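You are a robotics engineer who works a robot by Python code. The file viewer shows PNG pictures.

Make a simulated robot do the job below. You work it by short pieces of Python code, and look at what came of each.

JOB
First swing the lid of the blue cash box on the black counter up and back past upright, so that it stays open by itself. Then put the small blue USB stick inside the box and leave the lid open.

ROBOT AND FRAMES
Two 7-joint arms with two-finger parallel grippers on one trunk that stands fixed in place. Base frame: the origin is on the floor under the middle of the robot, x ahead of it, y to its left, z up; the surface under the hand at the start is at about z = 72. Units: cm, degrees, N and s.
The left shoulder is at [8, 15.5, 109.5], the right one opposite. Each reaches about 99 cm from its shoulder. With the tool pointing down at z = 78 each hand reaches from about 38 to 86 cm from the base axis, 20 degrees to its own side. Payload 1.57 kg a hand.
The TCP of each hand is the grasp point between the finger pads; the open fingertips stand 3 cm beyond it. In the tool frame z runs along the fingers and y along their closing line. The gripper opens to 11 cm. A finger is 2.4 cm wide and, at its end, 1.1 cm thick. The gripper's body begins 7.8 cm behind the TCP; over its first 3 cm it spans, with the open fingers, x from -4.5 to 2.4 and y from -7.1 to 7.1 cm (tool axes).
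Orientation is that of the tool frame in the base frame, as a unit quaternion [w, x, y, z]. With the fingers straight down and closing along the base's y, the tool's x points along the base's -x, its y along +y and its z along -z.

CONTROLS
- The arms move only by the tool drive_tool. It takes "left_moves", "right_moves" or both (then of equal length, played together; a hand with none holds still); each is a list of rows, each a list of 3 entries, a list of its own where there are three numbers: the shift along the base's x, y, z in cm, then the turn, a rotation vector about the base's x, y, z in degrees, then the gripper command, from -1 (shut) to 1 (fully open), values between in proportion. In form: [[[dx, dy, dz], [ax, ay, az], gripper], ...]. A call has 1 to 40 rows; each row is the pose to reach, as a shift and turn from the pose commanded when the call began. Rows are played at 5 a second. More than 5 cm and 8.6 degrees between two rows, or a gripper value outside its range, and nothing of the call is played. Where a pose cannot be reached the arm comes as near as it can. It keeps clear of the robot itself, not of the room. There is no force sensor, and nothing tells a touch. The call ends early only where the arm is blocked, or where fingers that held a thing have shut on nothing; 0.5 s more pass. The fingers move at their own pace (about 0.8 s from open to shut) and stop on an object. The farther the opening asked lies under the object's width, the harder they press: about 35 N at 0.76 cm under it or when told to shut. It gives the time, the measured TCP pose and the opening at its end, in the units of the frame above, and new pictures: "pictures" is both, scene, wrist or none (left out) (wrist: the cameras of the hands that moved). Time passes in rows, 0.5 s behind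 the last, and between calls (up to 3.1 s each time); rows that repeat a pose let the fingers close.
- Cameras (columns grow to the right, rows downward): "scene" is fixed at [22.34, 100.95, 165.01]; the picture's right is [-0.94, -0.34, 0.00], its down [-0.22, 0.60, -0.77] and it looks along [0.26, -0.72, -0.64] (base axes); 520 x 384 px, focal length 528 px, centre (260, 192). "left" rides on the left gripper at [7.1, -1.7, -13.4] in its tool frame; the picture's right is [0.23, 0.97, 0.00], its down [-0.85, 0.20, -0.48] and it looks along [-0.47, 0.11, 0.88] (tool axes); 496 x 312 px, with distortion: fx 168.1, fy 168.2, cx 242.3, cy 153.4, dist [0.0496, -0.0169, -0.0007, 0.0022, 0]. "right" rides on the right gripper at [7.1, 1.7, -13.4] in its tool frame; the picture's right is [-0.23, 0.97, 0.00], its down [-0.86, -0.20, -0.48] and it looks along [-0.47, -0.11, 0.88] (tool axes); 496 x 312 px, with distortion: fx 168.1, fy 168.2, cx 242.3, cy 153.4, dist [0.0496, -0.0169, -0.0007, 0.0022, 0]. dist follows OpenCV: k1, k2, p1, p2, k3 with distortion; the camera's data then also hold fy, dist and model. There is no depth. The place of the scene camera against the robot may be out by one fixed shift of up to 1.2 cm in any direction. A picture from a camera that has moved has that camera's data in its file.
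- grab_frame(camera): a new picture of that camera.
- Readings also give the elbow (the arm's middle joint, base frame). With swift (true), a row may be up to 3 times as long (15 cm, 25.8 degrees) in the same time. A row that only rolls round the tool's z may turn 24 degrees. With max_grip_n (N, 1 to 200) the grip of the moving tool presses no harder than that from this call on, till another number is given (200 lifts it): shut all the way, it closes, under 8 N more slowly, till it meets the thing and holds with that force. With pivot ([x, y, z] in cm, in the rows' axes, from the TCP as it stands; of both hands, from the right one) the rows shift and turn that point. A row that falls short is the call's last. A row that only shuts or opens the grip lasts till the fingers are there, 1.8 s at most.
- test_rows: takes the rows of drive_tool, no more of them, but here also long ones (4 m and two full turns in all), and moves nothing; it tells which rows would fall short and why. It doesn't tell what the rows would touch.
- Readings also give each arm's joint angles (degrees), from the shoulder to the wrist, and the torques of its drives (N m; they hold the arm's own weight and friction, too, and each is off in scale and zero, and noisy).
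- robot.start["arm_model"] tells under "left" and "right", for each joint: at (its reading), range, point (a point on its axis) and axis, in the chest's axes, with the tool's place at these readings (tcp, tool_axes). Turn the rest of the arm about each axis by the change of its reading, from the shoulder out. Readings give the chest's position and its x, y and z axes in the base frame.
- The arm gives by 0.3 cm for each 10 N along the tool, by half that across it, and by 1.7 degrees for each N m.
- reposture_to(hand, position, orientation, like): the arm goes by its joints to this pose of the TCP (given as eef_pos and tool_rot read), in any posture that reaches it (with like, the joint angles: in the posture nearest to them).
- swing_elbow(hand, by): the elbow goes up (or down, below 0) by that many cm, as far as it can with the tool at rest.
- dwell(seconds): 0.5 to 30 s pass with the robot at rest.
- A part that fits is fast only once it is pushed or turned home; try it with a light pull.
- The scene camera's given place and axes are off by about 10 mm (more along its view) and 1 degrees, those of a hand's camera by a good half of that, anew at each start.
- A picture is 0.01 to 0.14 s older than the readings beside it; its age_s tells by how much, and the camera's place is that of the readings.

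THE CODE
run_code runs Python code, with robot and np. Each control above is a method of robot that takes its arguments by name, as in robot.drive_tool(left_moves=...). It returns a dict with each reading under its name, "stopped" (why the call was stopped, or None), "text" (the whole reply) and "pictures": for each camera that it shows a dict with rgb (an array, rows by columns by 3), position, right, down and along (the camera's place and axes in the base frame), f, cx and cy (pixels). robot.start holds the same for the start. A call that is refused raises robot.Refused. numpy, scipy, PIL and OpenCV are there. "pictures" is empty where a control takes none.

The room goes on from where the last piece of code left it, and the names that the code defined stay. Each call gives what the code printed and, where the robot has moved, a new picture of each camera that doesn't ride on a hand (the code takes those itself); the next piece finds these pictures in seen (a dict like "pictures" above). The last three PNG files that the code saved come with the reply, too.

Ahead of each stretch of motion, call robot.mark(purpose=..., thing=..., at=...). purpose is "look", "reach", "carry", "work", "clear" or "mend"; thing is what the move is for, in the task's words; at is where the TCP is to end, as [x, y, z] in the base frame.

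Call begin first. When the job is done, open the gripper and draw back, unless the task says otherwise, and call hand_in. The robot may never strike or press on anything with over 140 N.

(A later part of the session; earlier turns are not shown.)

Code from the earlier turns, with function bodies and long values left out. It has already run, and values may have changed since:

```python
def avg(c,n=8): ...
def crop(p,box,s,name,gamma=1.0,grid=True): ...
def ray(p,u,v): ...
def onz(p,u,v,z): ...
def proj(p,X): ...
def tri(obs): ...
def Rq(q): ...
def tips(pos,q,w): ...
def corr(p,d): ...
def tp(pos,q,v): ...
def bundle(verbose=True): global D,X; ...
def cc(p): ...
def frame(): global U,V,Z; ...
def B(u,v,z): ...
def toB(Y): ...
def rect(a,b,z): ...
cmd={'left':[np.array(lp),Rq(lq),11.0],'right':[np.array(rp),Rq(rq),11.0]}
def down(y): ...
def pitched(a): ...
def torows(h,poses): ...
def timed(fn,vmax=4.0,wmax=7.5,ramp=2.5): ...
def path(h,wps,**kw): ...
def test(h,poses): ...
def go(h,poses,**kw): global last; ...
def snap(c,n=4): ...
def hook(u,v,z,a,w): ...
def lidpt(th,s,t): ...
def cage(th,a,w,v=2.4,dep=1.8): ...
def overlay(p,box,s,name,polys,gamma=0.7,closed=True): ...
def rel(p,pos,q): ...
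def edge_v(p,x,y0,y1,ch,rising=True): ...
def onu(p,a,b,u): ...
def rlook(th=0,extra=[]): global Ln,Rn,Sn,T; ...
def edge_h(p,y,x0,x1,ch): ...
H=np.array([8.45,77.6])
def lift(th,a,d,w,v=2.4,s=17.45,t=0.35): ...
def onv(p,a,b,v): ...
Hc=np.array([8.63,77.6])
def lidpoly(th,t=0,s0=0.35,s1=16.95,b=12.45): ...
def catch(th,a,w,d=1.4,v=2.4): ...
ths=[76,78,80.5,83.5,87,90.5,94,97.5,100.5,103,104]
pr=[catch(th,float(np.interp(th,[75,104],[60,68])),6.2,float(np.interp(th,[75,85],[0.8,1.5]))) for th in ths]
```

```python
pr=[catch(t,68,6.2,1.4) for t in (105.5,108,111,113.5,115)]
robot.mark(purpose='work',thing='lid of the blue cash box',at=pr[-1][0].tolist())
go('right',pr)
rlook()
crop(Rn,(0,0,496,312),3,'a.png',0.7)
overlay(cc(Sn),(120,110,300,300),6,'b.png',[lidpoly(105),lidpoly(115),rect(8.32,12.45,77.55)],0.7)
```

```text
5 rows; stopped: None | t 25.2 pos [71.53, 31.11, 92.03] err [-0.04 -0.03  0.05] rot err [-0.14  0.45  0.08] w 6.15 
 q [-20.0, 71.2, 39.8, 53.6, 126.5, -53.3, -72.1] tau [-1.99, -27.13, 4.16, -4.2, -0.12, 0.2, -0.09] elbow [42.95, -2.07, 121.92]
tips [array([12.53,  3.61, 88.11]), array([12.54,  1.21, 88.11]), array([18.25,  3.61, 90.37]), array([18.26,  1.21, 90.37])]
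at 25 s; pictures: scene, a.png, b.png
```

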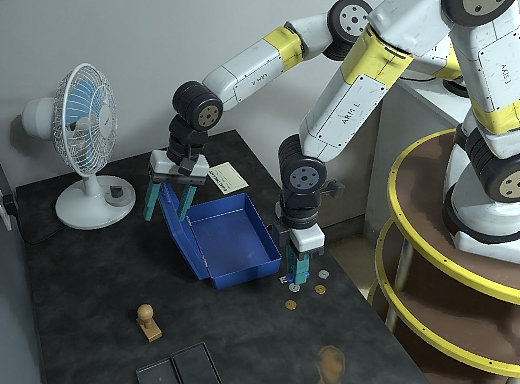

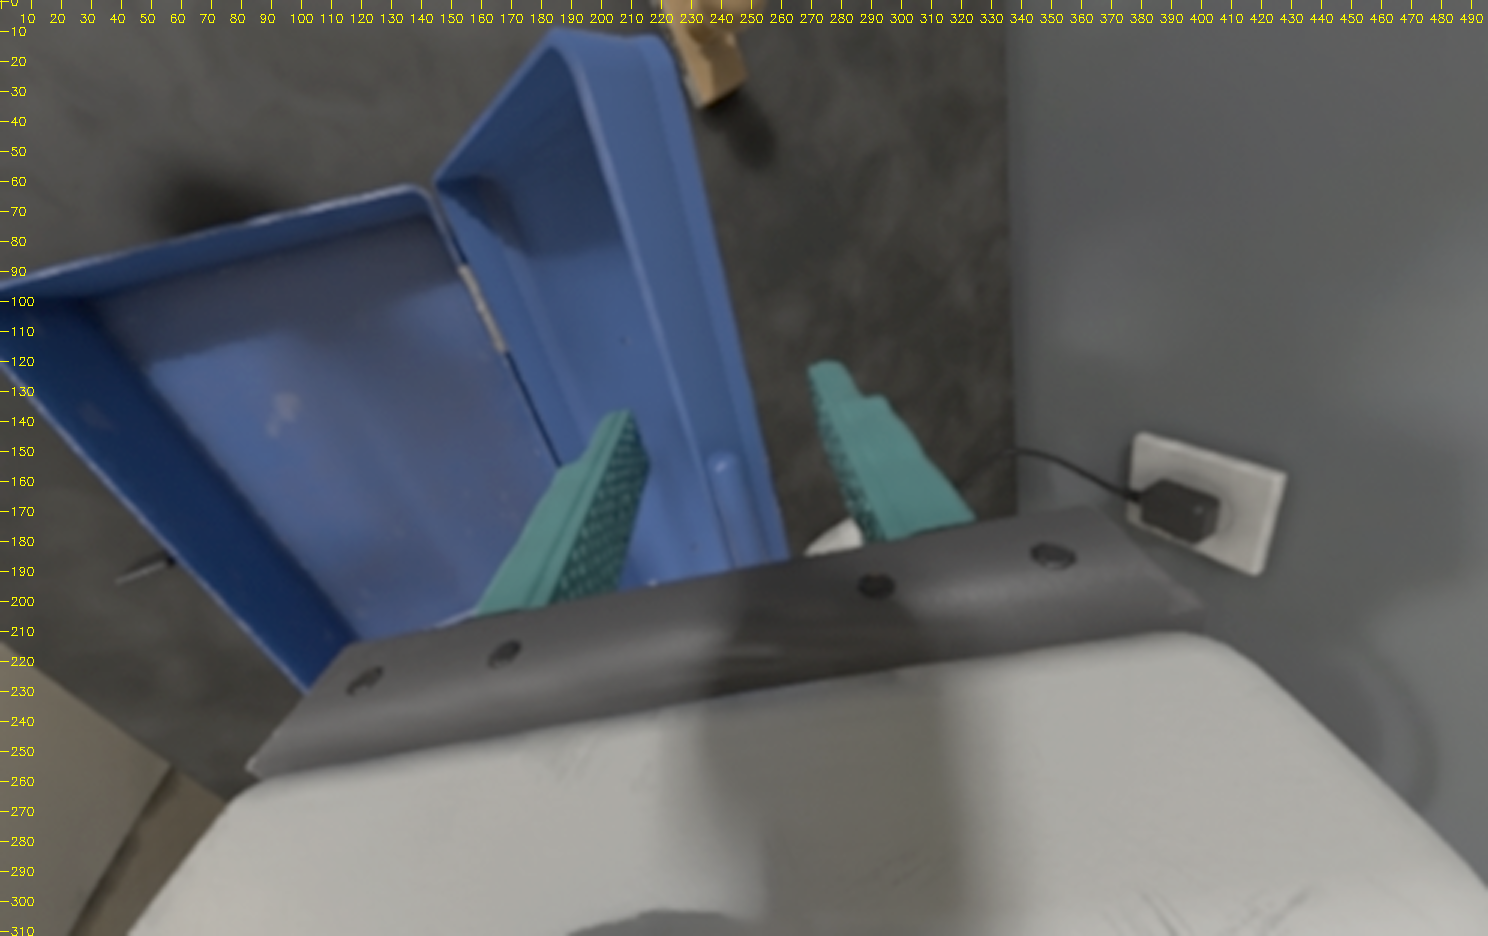

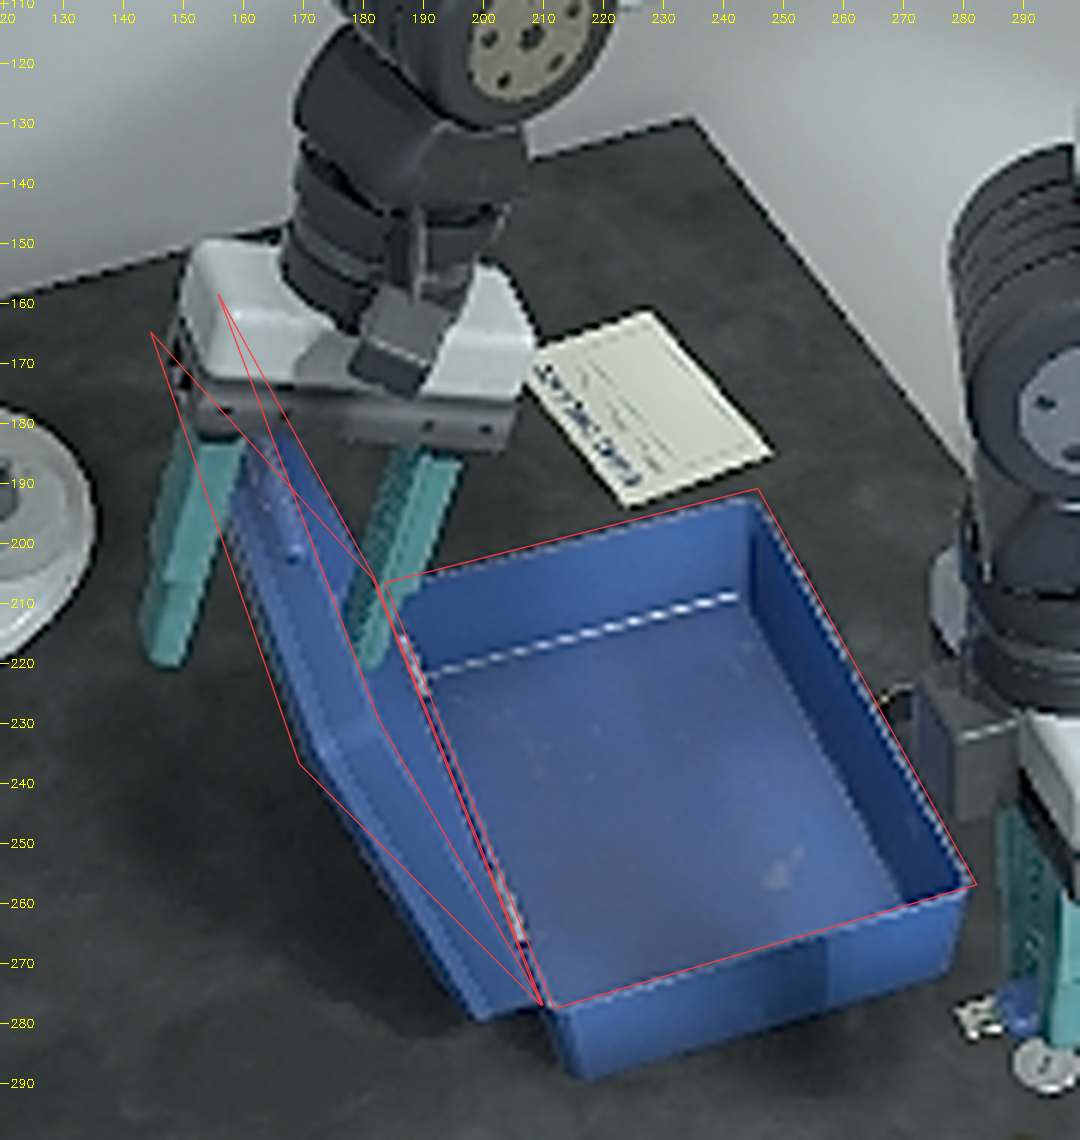

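```python
p0,r0,_=cmd['right']; back=-r0.apply([0,0,1])
park=np.array([59,-4,104.])
pr=path('right',[(p0+4*back,r0,6.2),(p0+8.5*back,r0,7),(park,r0,11)])
print([toB(p[0]) for p in pr]); test('right',pr)
robot.mark(purpose='clear',thing='lid of the blue cash box',at=park.tolist())
go('right',pr)
rlook()
crop(Rn,(0,0,496,312),3,'a.png',0.7)
overlay(cc(Sn),(120,130,320,300),6,'b.png',[lidpoly(106),rect(8.32,12.45,77.55)],0.7)
crop(Ln,(0,0,300,240),5,'c.png',0.7)
print('floor corner',toB(tri([(cc(Ln),31,123.2),(cc(Sn),189,222.7)])[0]),'scuff',toB(tri([(cc(Ln),117,89.5),(cc(Sn),248.7,255.8)])[0]))
```

```text
[array([14.06,  2.4 , 92.68]), array([13.21,  2.4 , 94.79]), array([11.97,  2.44, 98.36]), array([  9.38,   1.97, 100.77]), array([  6.05,   0.62, 101.92]), array([  2.76,  -1.11, 102.65]), array([ -0.45,  -3.04, 103.14]), array([ -3.6 ,  -5.1 , 103.48]), array([ -6.71,  -7.25, 103.7 ]), array([ -9.78,  -9.46, 103.85]), array([-12.81, -11.71, 103.94]), array([-15.81, -14.01, 103.99]), array([-17.6 , -15.41, 104.  ]), array([-18.2 , -15.87, 104.  ])]
every row is in reach
14 rows; stopped: None | t 28.8 pos [58.92, -4.2, 104.15] err [-0.08 -0.2   0.15] rot err [-0.24  0.17 -0.23] w 10.82 
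 q [34.1, 27.4, 56.4, 113.4, 142.8, -37.9, -89.3] tau [-2.01, -13.4, 4.86, -5.99, 0.02, 0.13, -0.11] elbow [26.21, -29.24, 141.64]
tips [array([-22.3 , -14.76,  99.36]), array([-22.31, -17.16,  99.36]), array([-12.25, -14.8 , 103.36]), array([-12.26, -17.2 , 103.37])]
floor corner [  7.69 -11.45  72.58] scuff [-2.73  5.13 72.71]
at 29 s; pictures: scene, a.png, b.png, c.png
```

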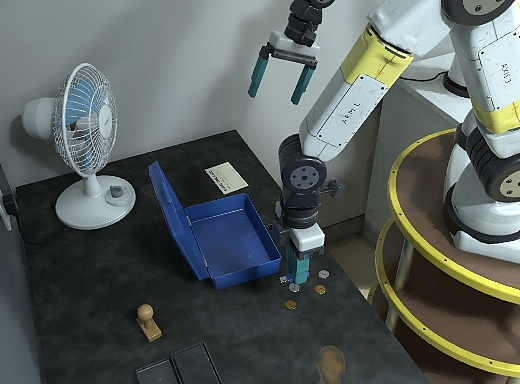

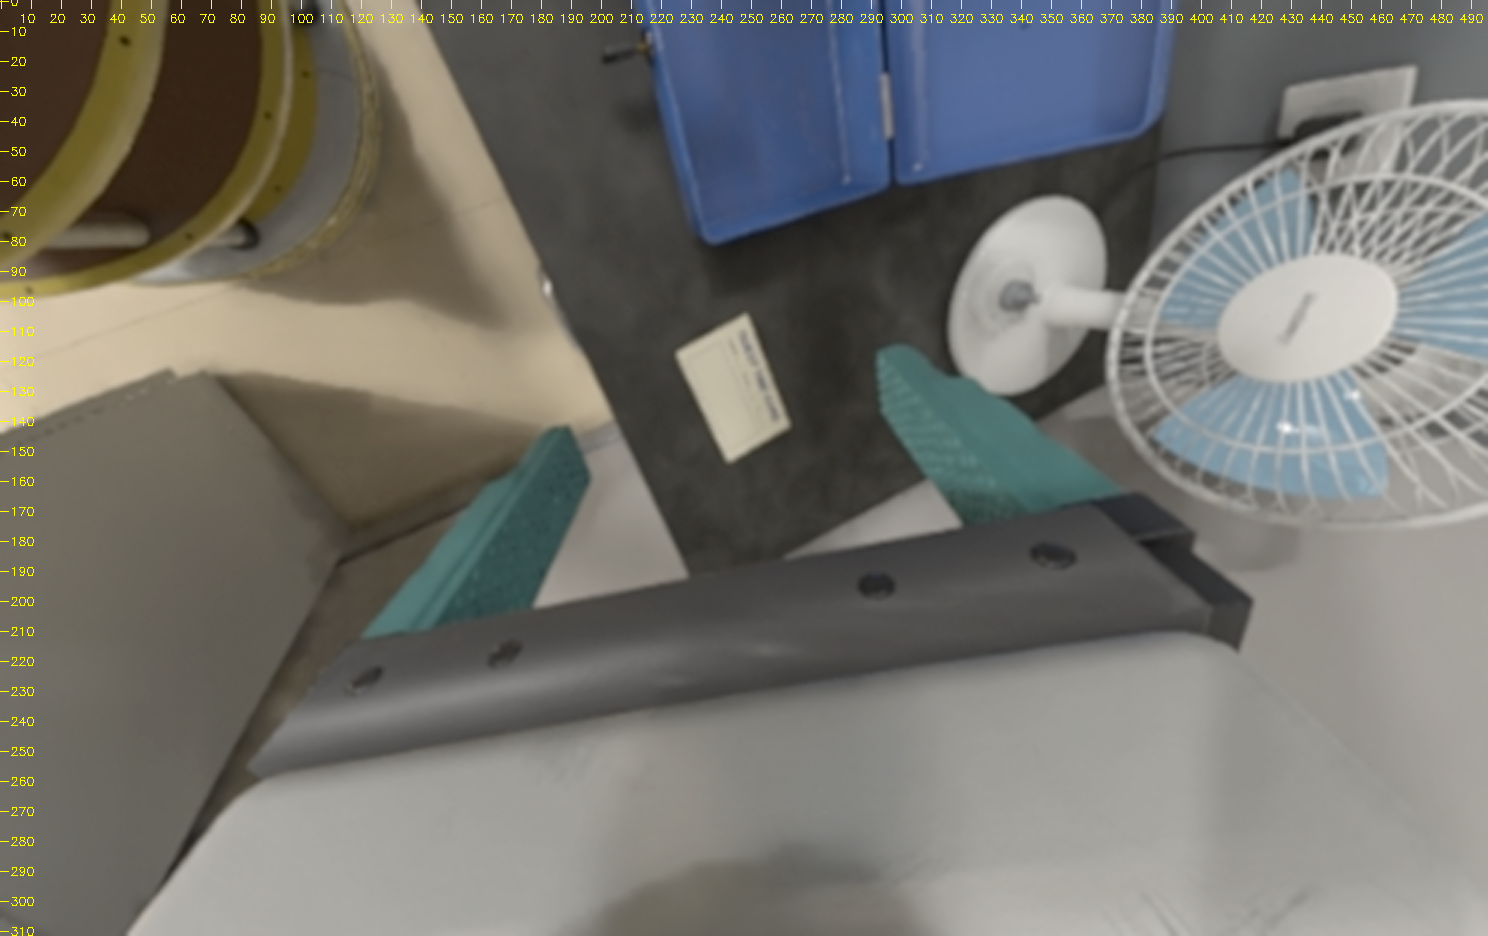

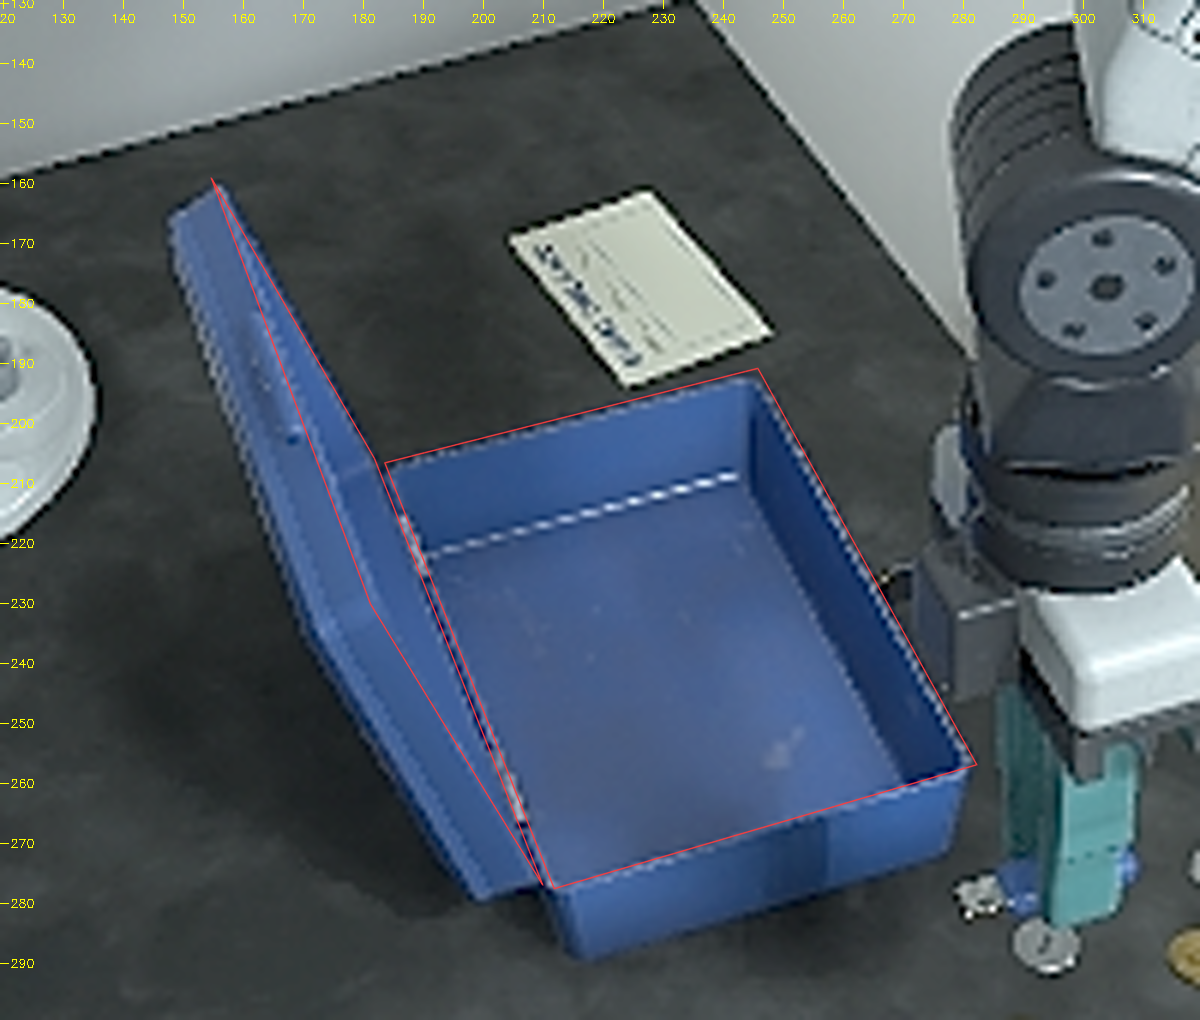

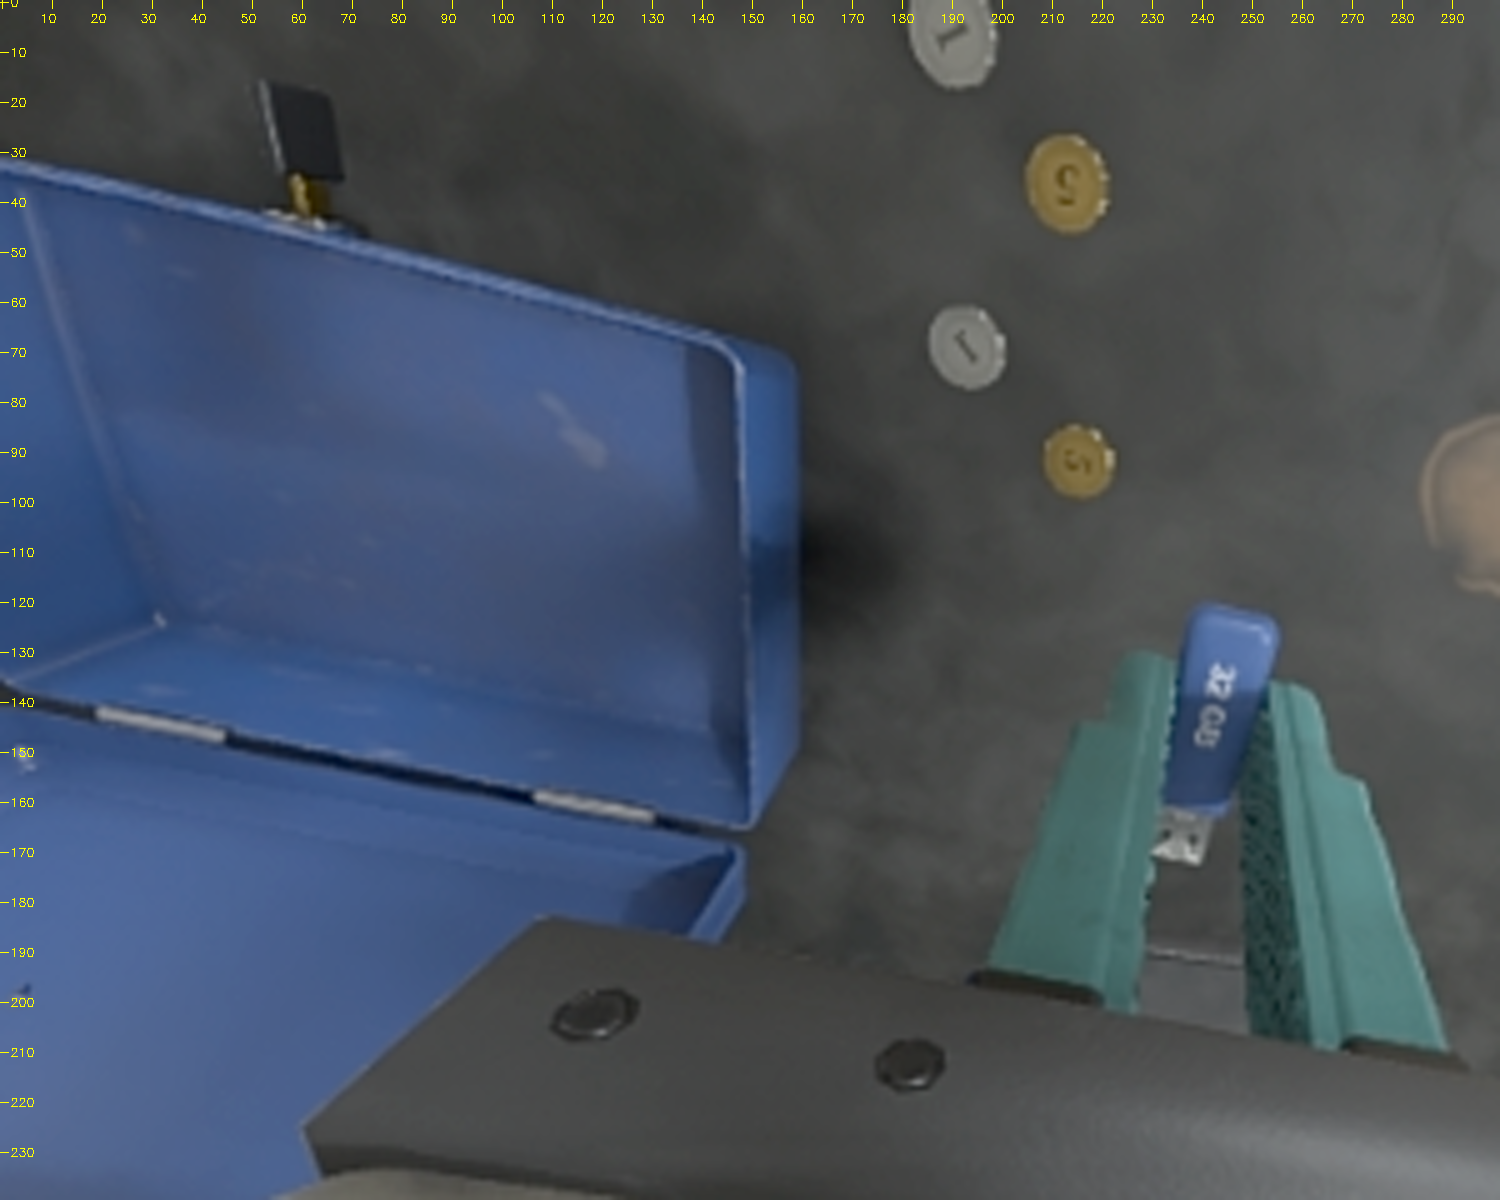

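```python
Lprev=Ln
put=B(-1.5,1.5,75.8)
pl=path('left',[(B(-2.3,6,87),down(41),0),(B(-1.5,1.5,79.5),down(41),0),(put+[0,0,0.5],down(41),0)],vmax=3.6,ramp=2.5)+[(put,down(41),0)]
print([toB(p[0]) for p in pl]); test('left',pl)
robot.mark(purpose='carry',thing='small blue USB stick',at=put.tolist())
go('left',pl)
Ln=snap('left',8);Sn=snap('scene');Rn=snap('right')
crop(Ln,(0,0,496,312),3,'a.png',0.7)
crop(Ln,(200,90,320,190),10,'b.png',0.7)
crop(Rn,(180,0,330,90),8,'c.png',0.7);
```

```text
[array([-4.92, 26.3 , 91.  ]), array([-4.67, 24.18, 90.95]), array([-4.26, 20.67, 90.74]), array([-3.84, 17.18, 90.33]), array([-3.4 , 13.72, 89.69]), array([-2.95, 10.32, 88.78]), array([-2.47,  7.05, 87.51]), array([-2.  ,  4.22, 85.49]), array([-1.65,  2.3 , 82.55]), array([-1.5 ,  1.5 , 79.14]), array([-1.5 ,  1.5 , 77.01]), array([-1.5,  1.5, 76.3]), array([-1.5,  1.5, 75.8])]
every row is in reach
13 rows; stopped: None | t 32.0 pos [60.02, 19.92, 75.84] err [-0.18 -0.15  0.04] rot err [ 0.25 -0.03  0.22] w 1.68 
 q [1.9, 52.0, -5.9, 102.1, -11.2, 25.3, 45.8] tau [-3.48, -22.87, 1.32, -4.42, 0.14, -0.08, 0.07] elbow [41.23, 20.19, 129.92]
at 32 s; pictures: scene, a.png, b.png, c.png
```

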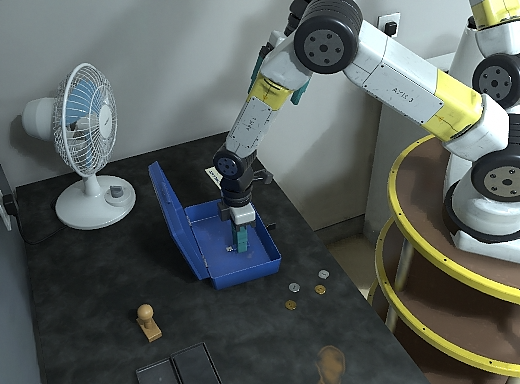

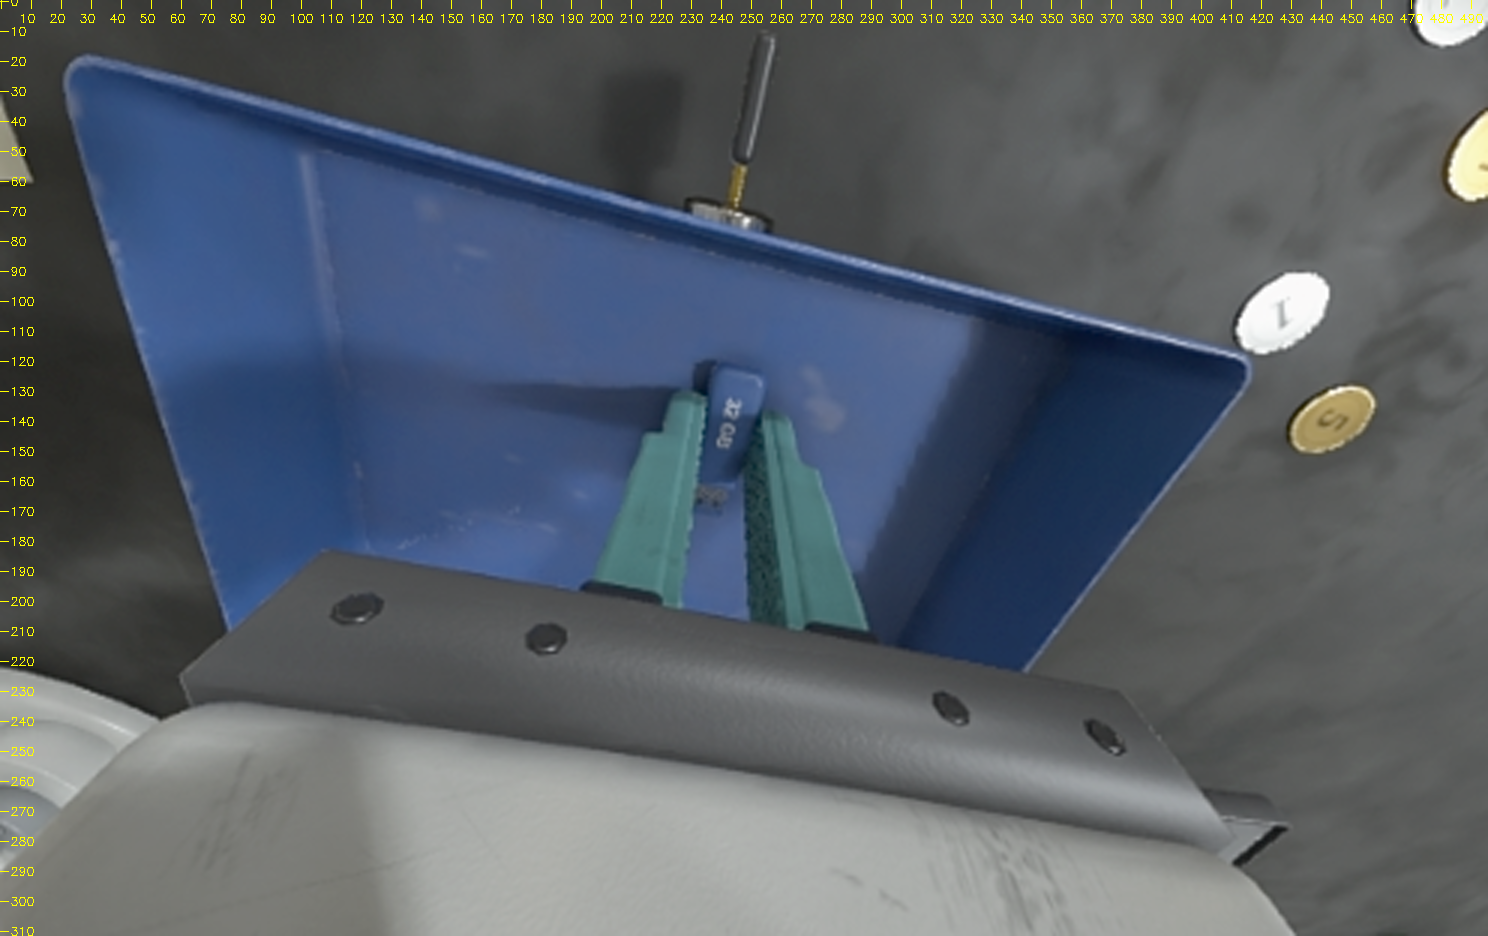

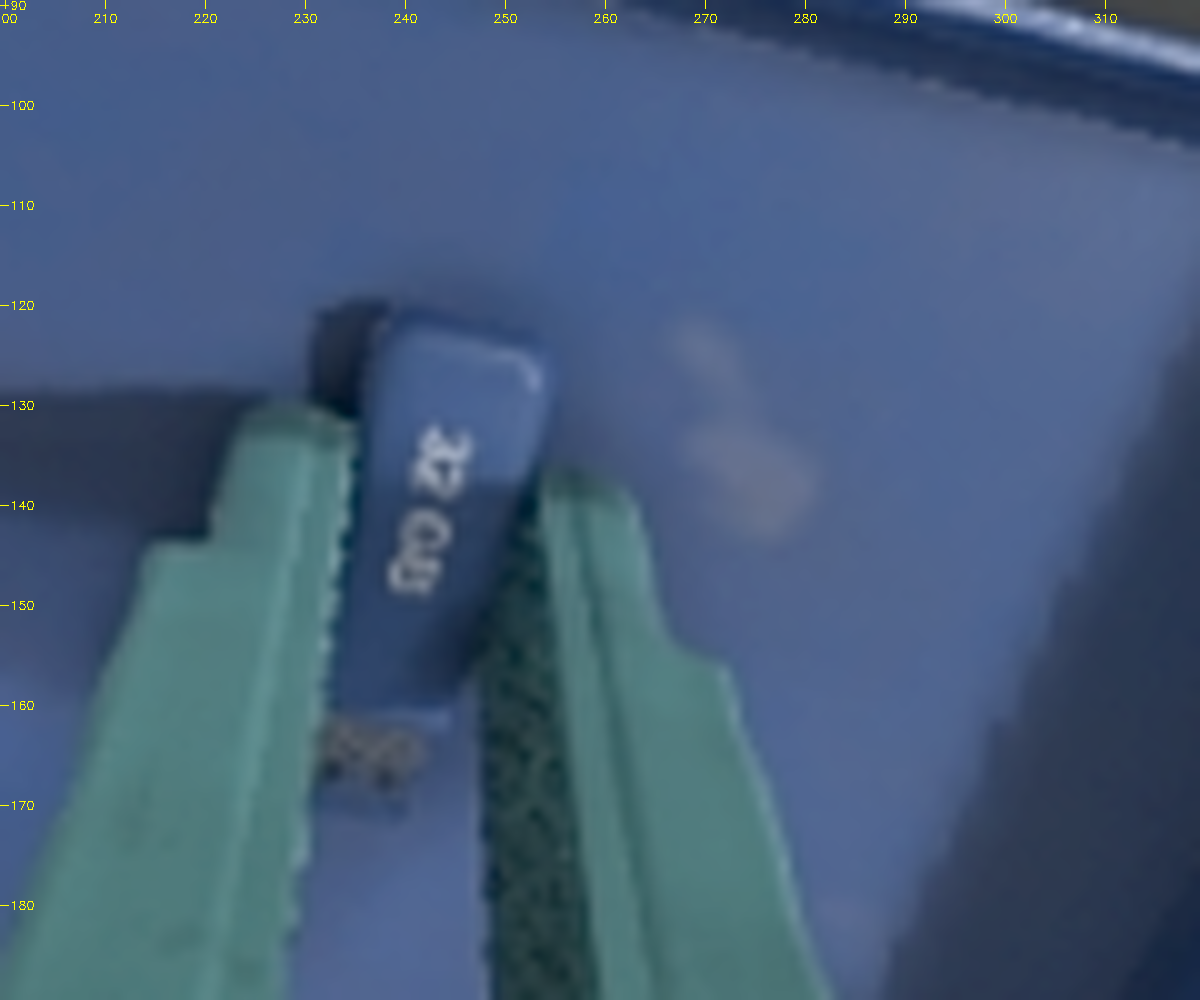

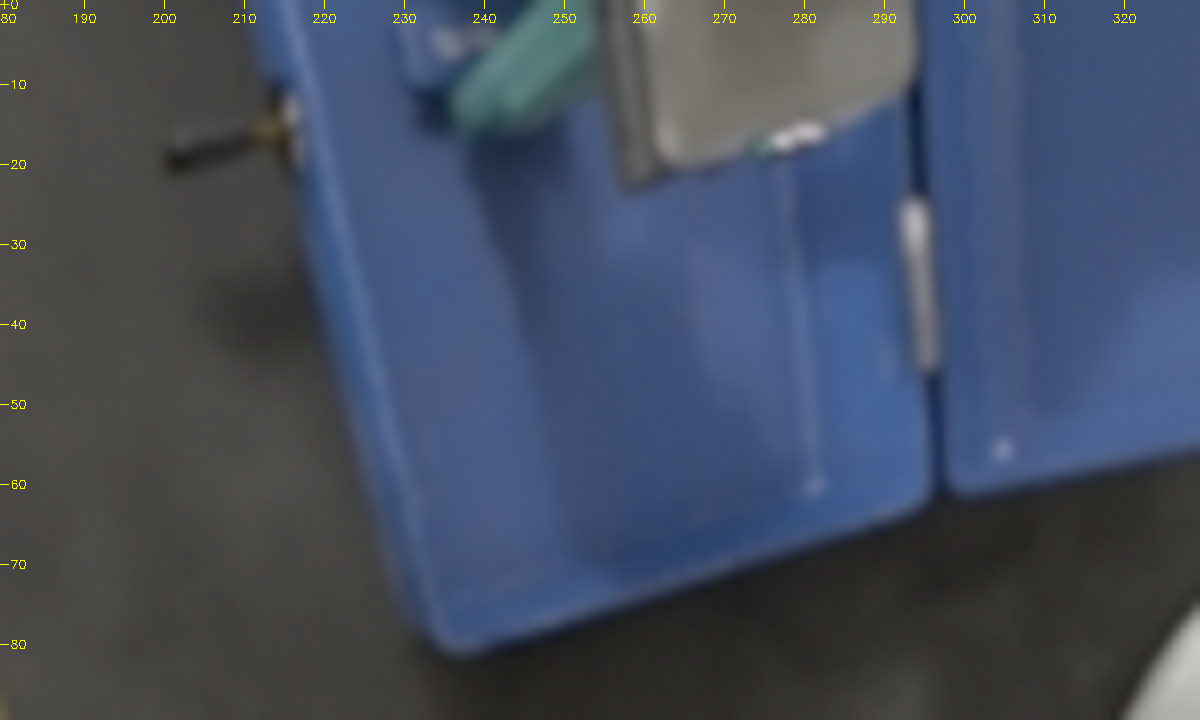

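```python
fl,e=tri([(cc(Lprev),116.5,89),(cc(Ln),275,137.8)]); print(toB(fl),e)
dz=float(np.clip(fl[2]-72.54,-0.3,0)); print('dz',dz)
p0=cmd['left'][0]+[0,0,dz]; r0=down(41)
first=[(p0,r0,4.5)] if dz>-0.05 else [(p0,r0,0),(p0,r0,4.5)]
keep=cmd['left']; cmd['left']=[p0,r0,4.5]
end=B(-7,20,103)
pl=first+path('left',[(p0+[0,0,5],r0,4.5),(B(-2,2.5,87),r0,7),(end,r0,11)])
cmd['left']=keep
test('left',pl)
robot.mark(purpose='clear',thing='small blue USB stick',at=end.tolist())
go('left',pl)
Ln=snap('left',4);Sn=snap('scene')
crop(Ln,(0,0,496,312),3,'a.png',0.7)
overlay(cc(Sn),(120,130,350,384),5,'b.png',[lidpoly(106),rect(8.32,12.45,77.55)],0.7)
```

```text
[-2.76  4.87 72.34] [array([ 0.1, -0.4]), array([-0.2,  0.6])]
dz -0.19695483361405763
every row is in reach
14 rows; stopped: None | t 35.5 pos [43.89, 30.22, 103.14] err [-0.03 -0.2   0.14] rot err [ 0.19 -0.17  0.07] w 10.9 
 q [9.1, 5.4, -9.6, 122.9, -10.5, 48.8, 29.0] tau [-1.34, -10.22, 1.64, -7.38, 0.02, -0.04, 0.15] elbow [15.17, 23.59, 147.59]
at 36 s; pictures: scene, a.png, b.png
```

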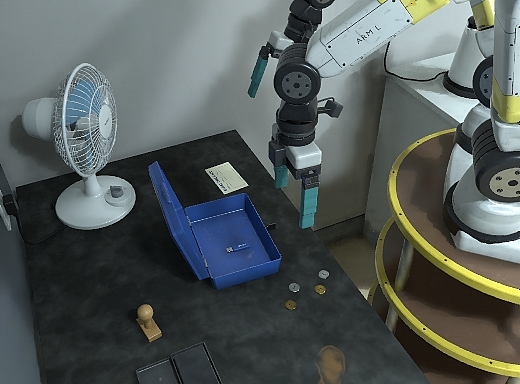

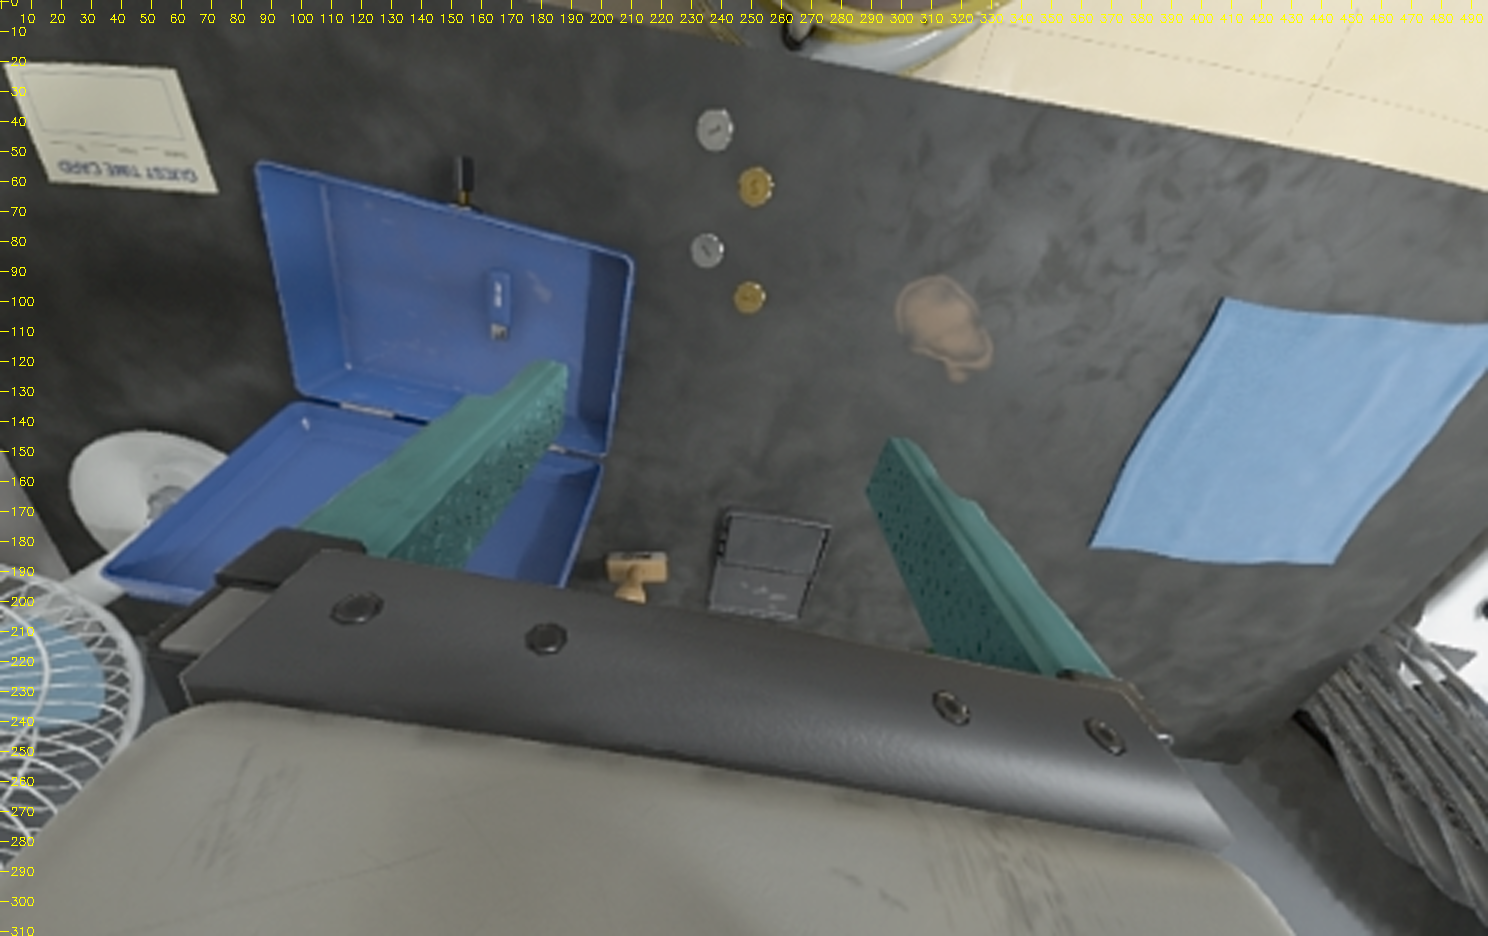

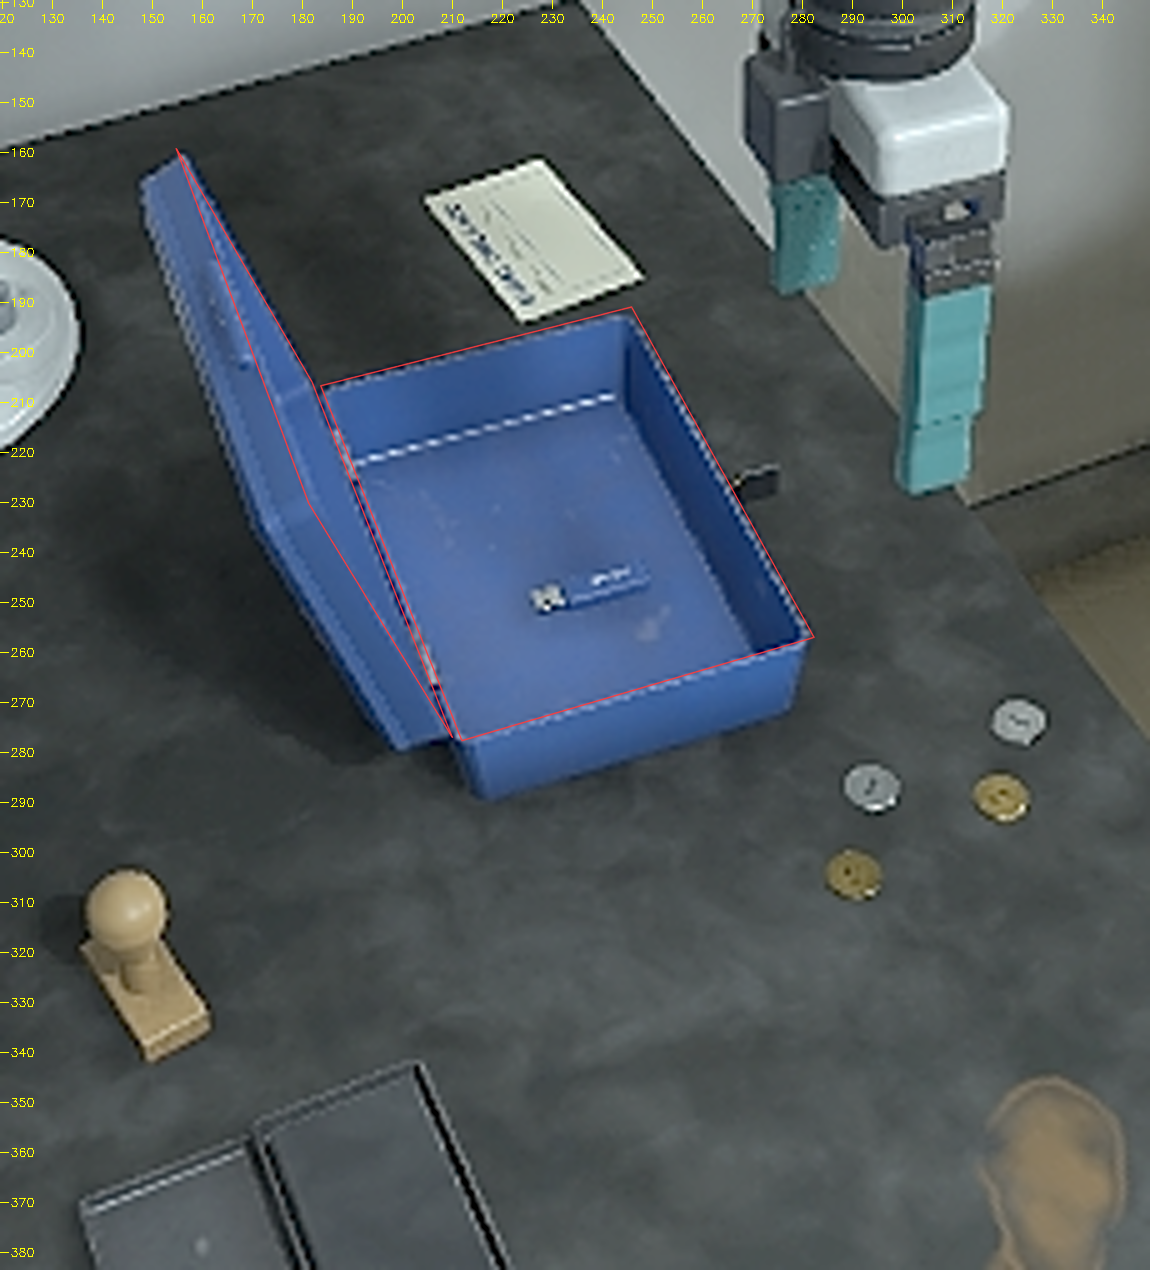

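Request:
hand_in()

```text
Handed in.
```

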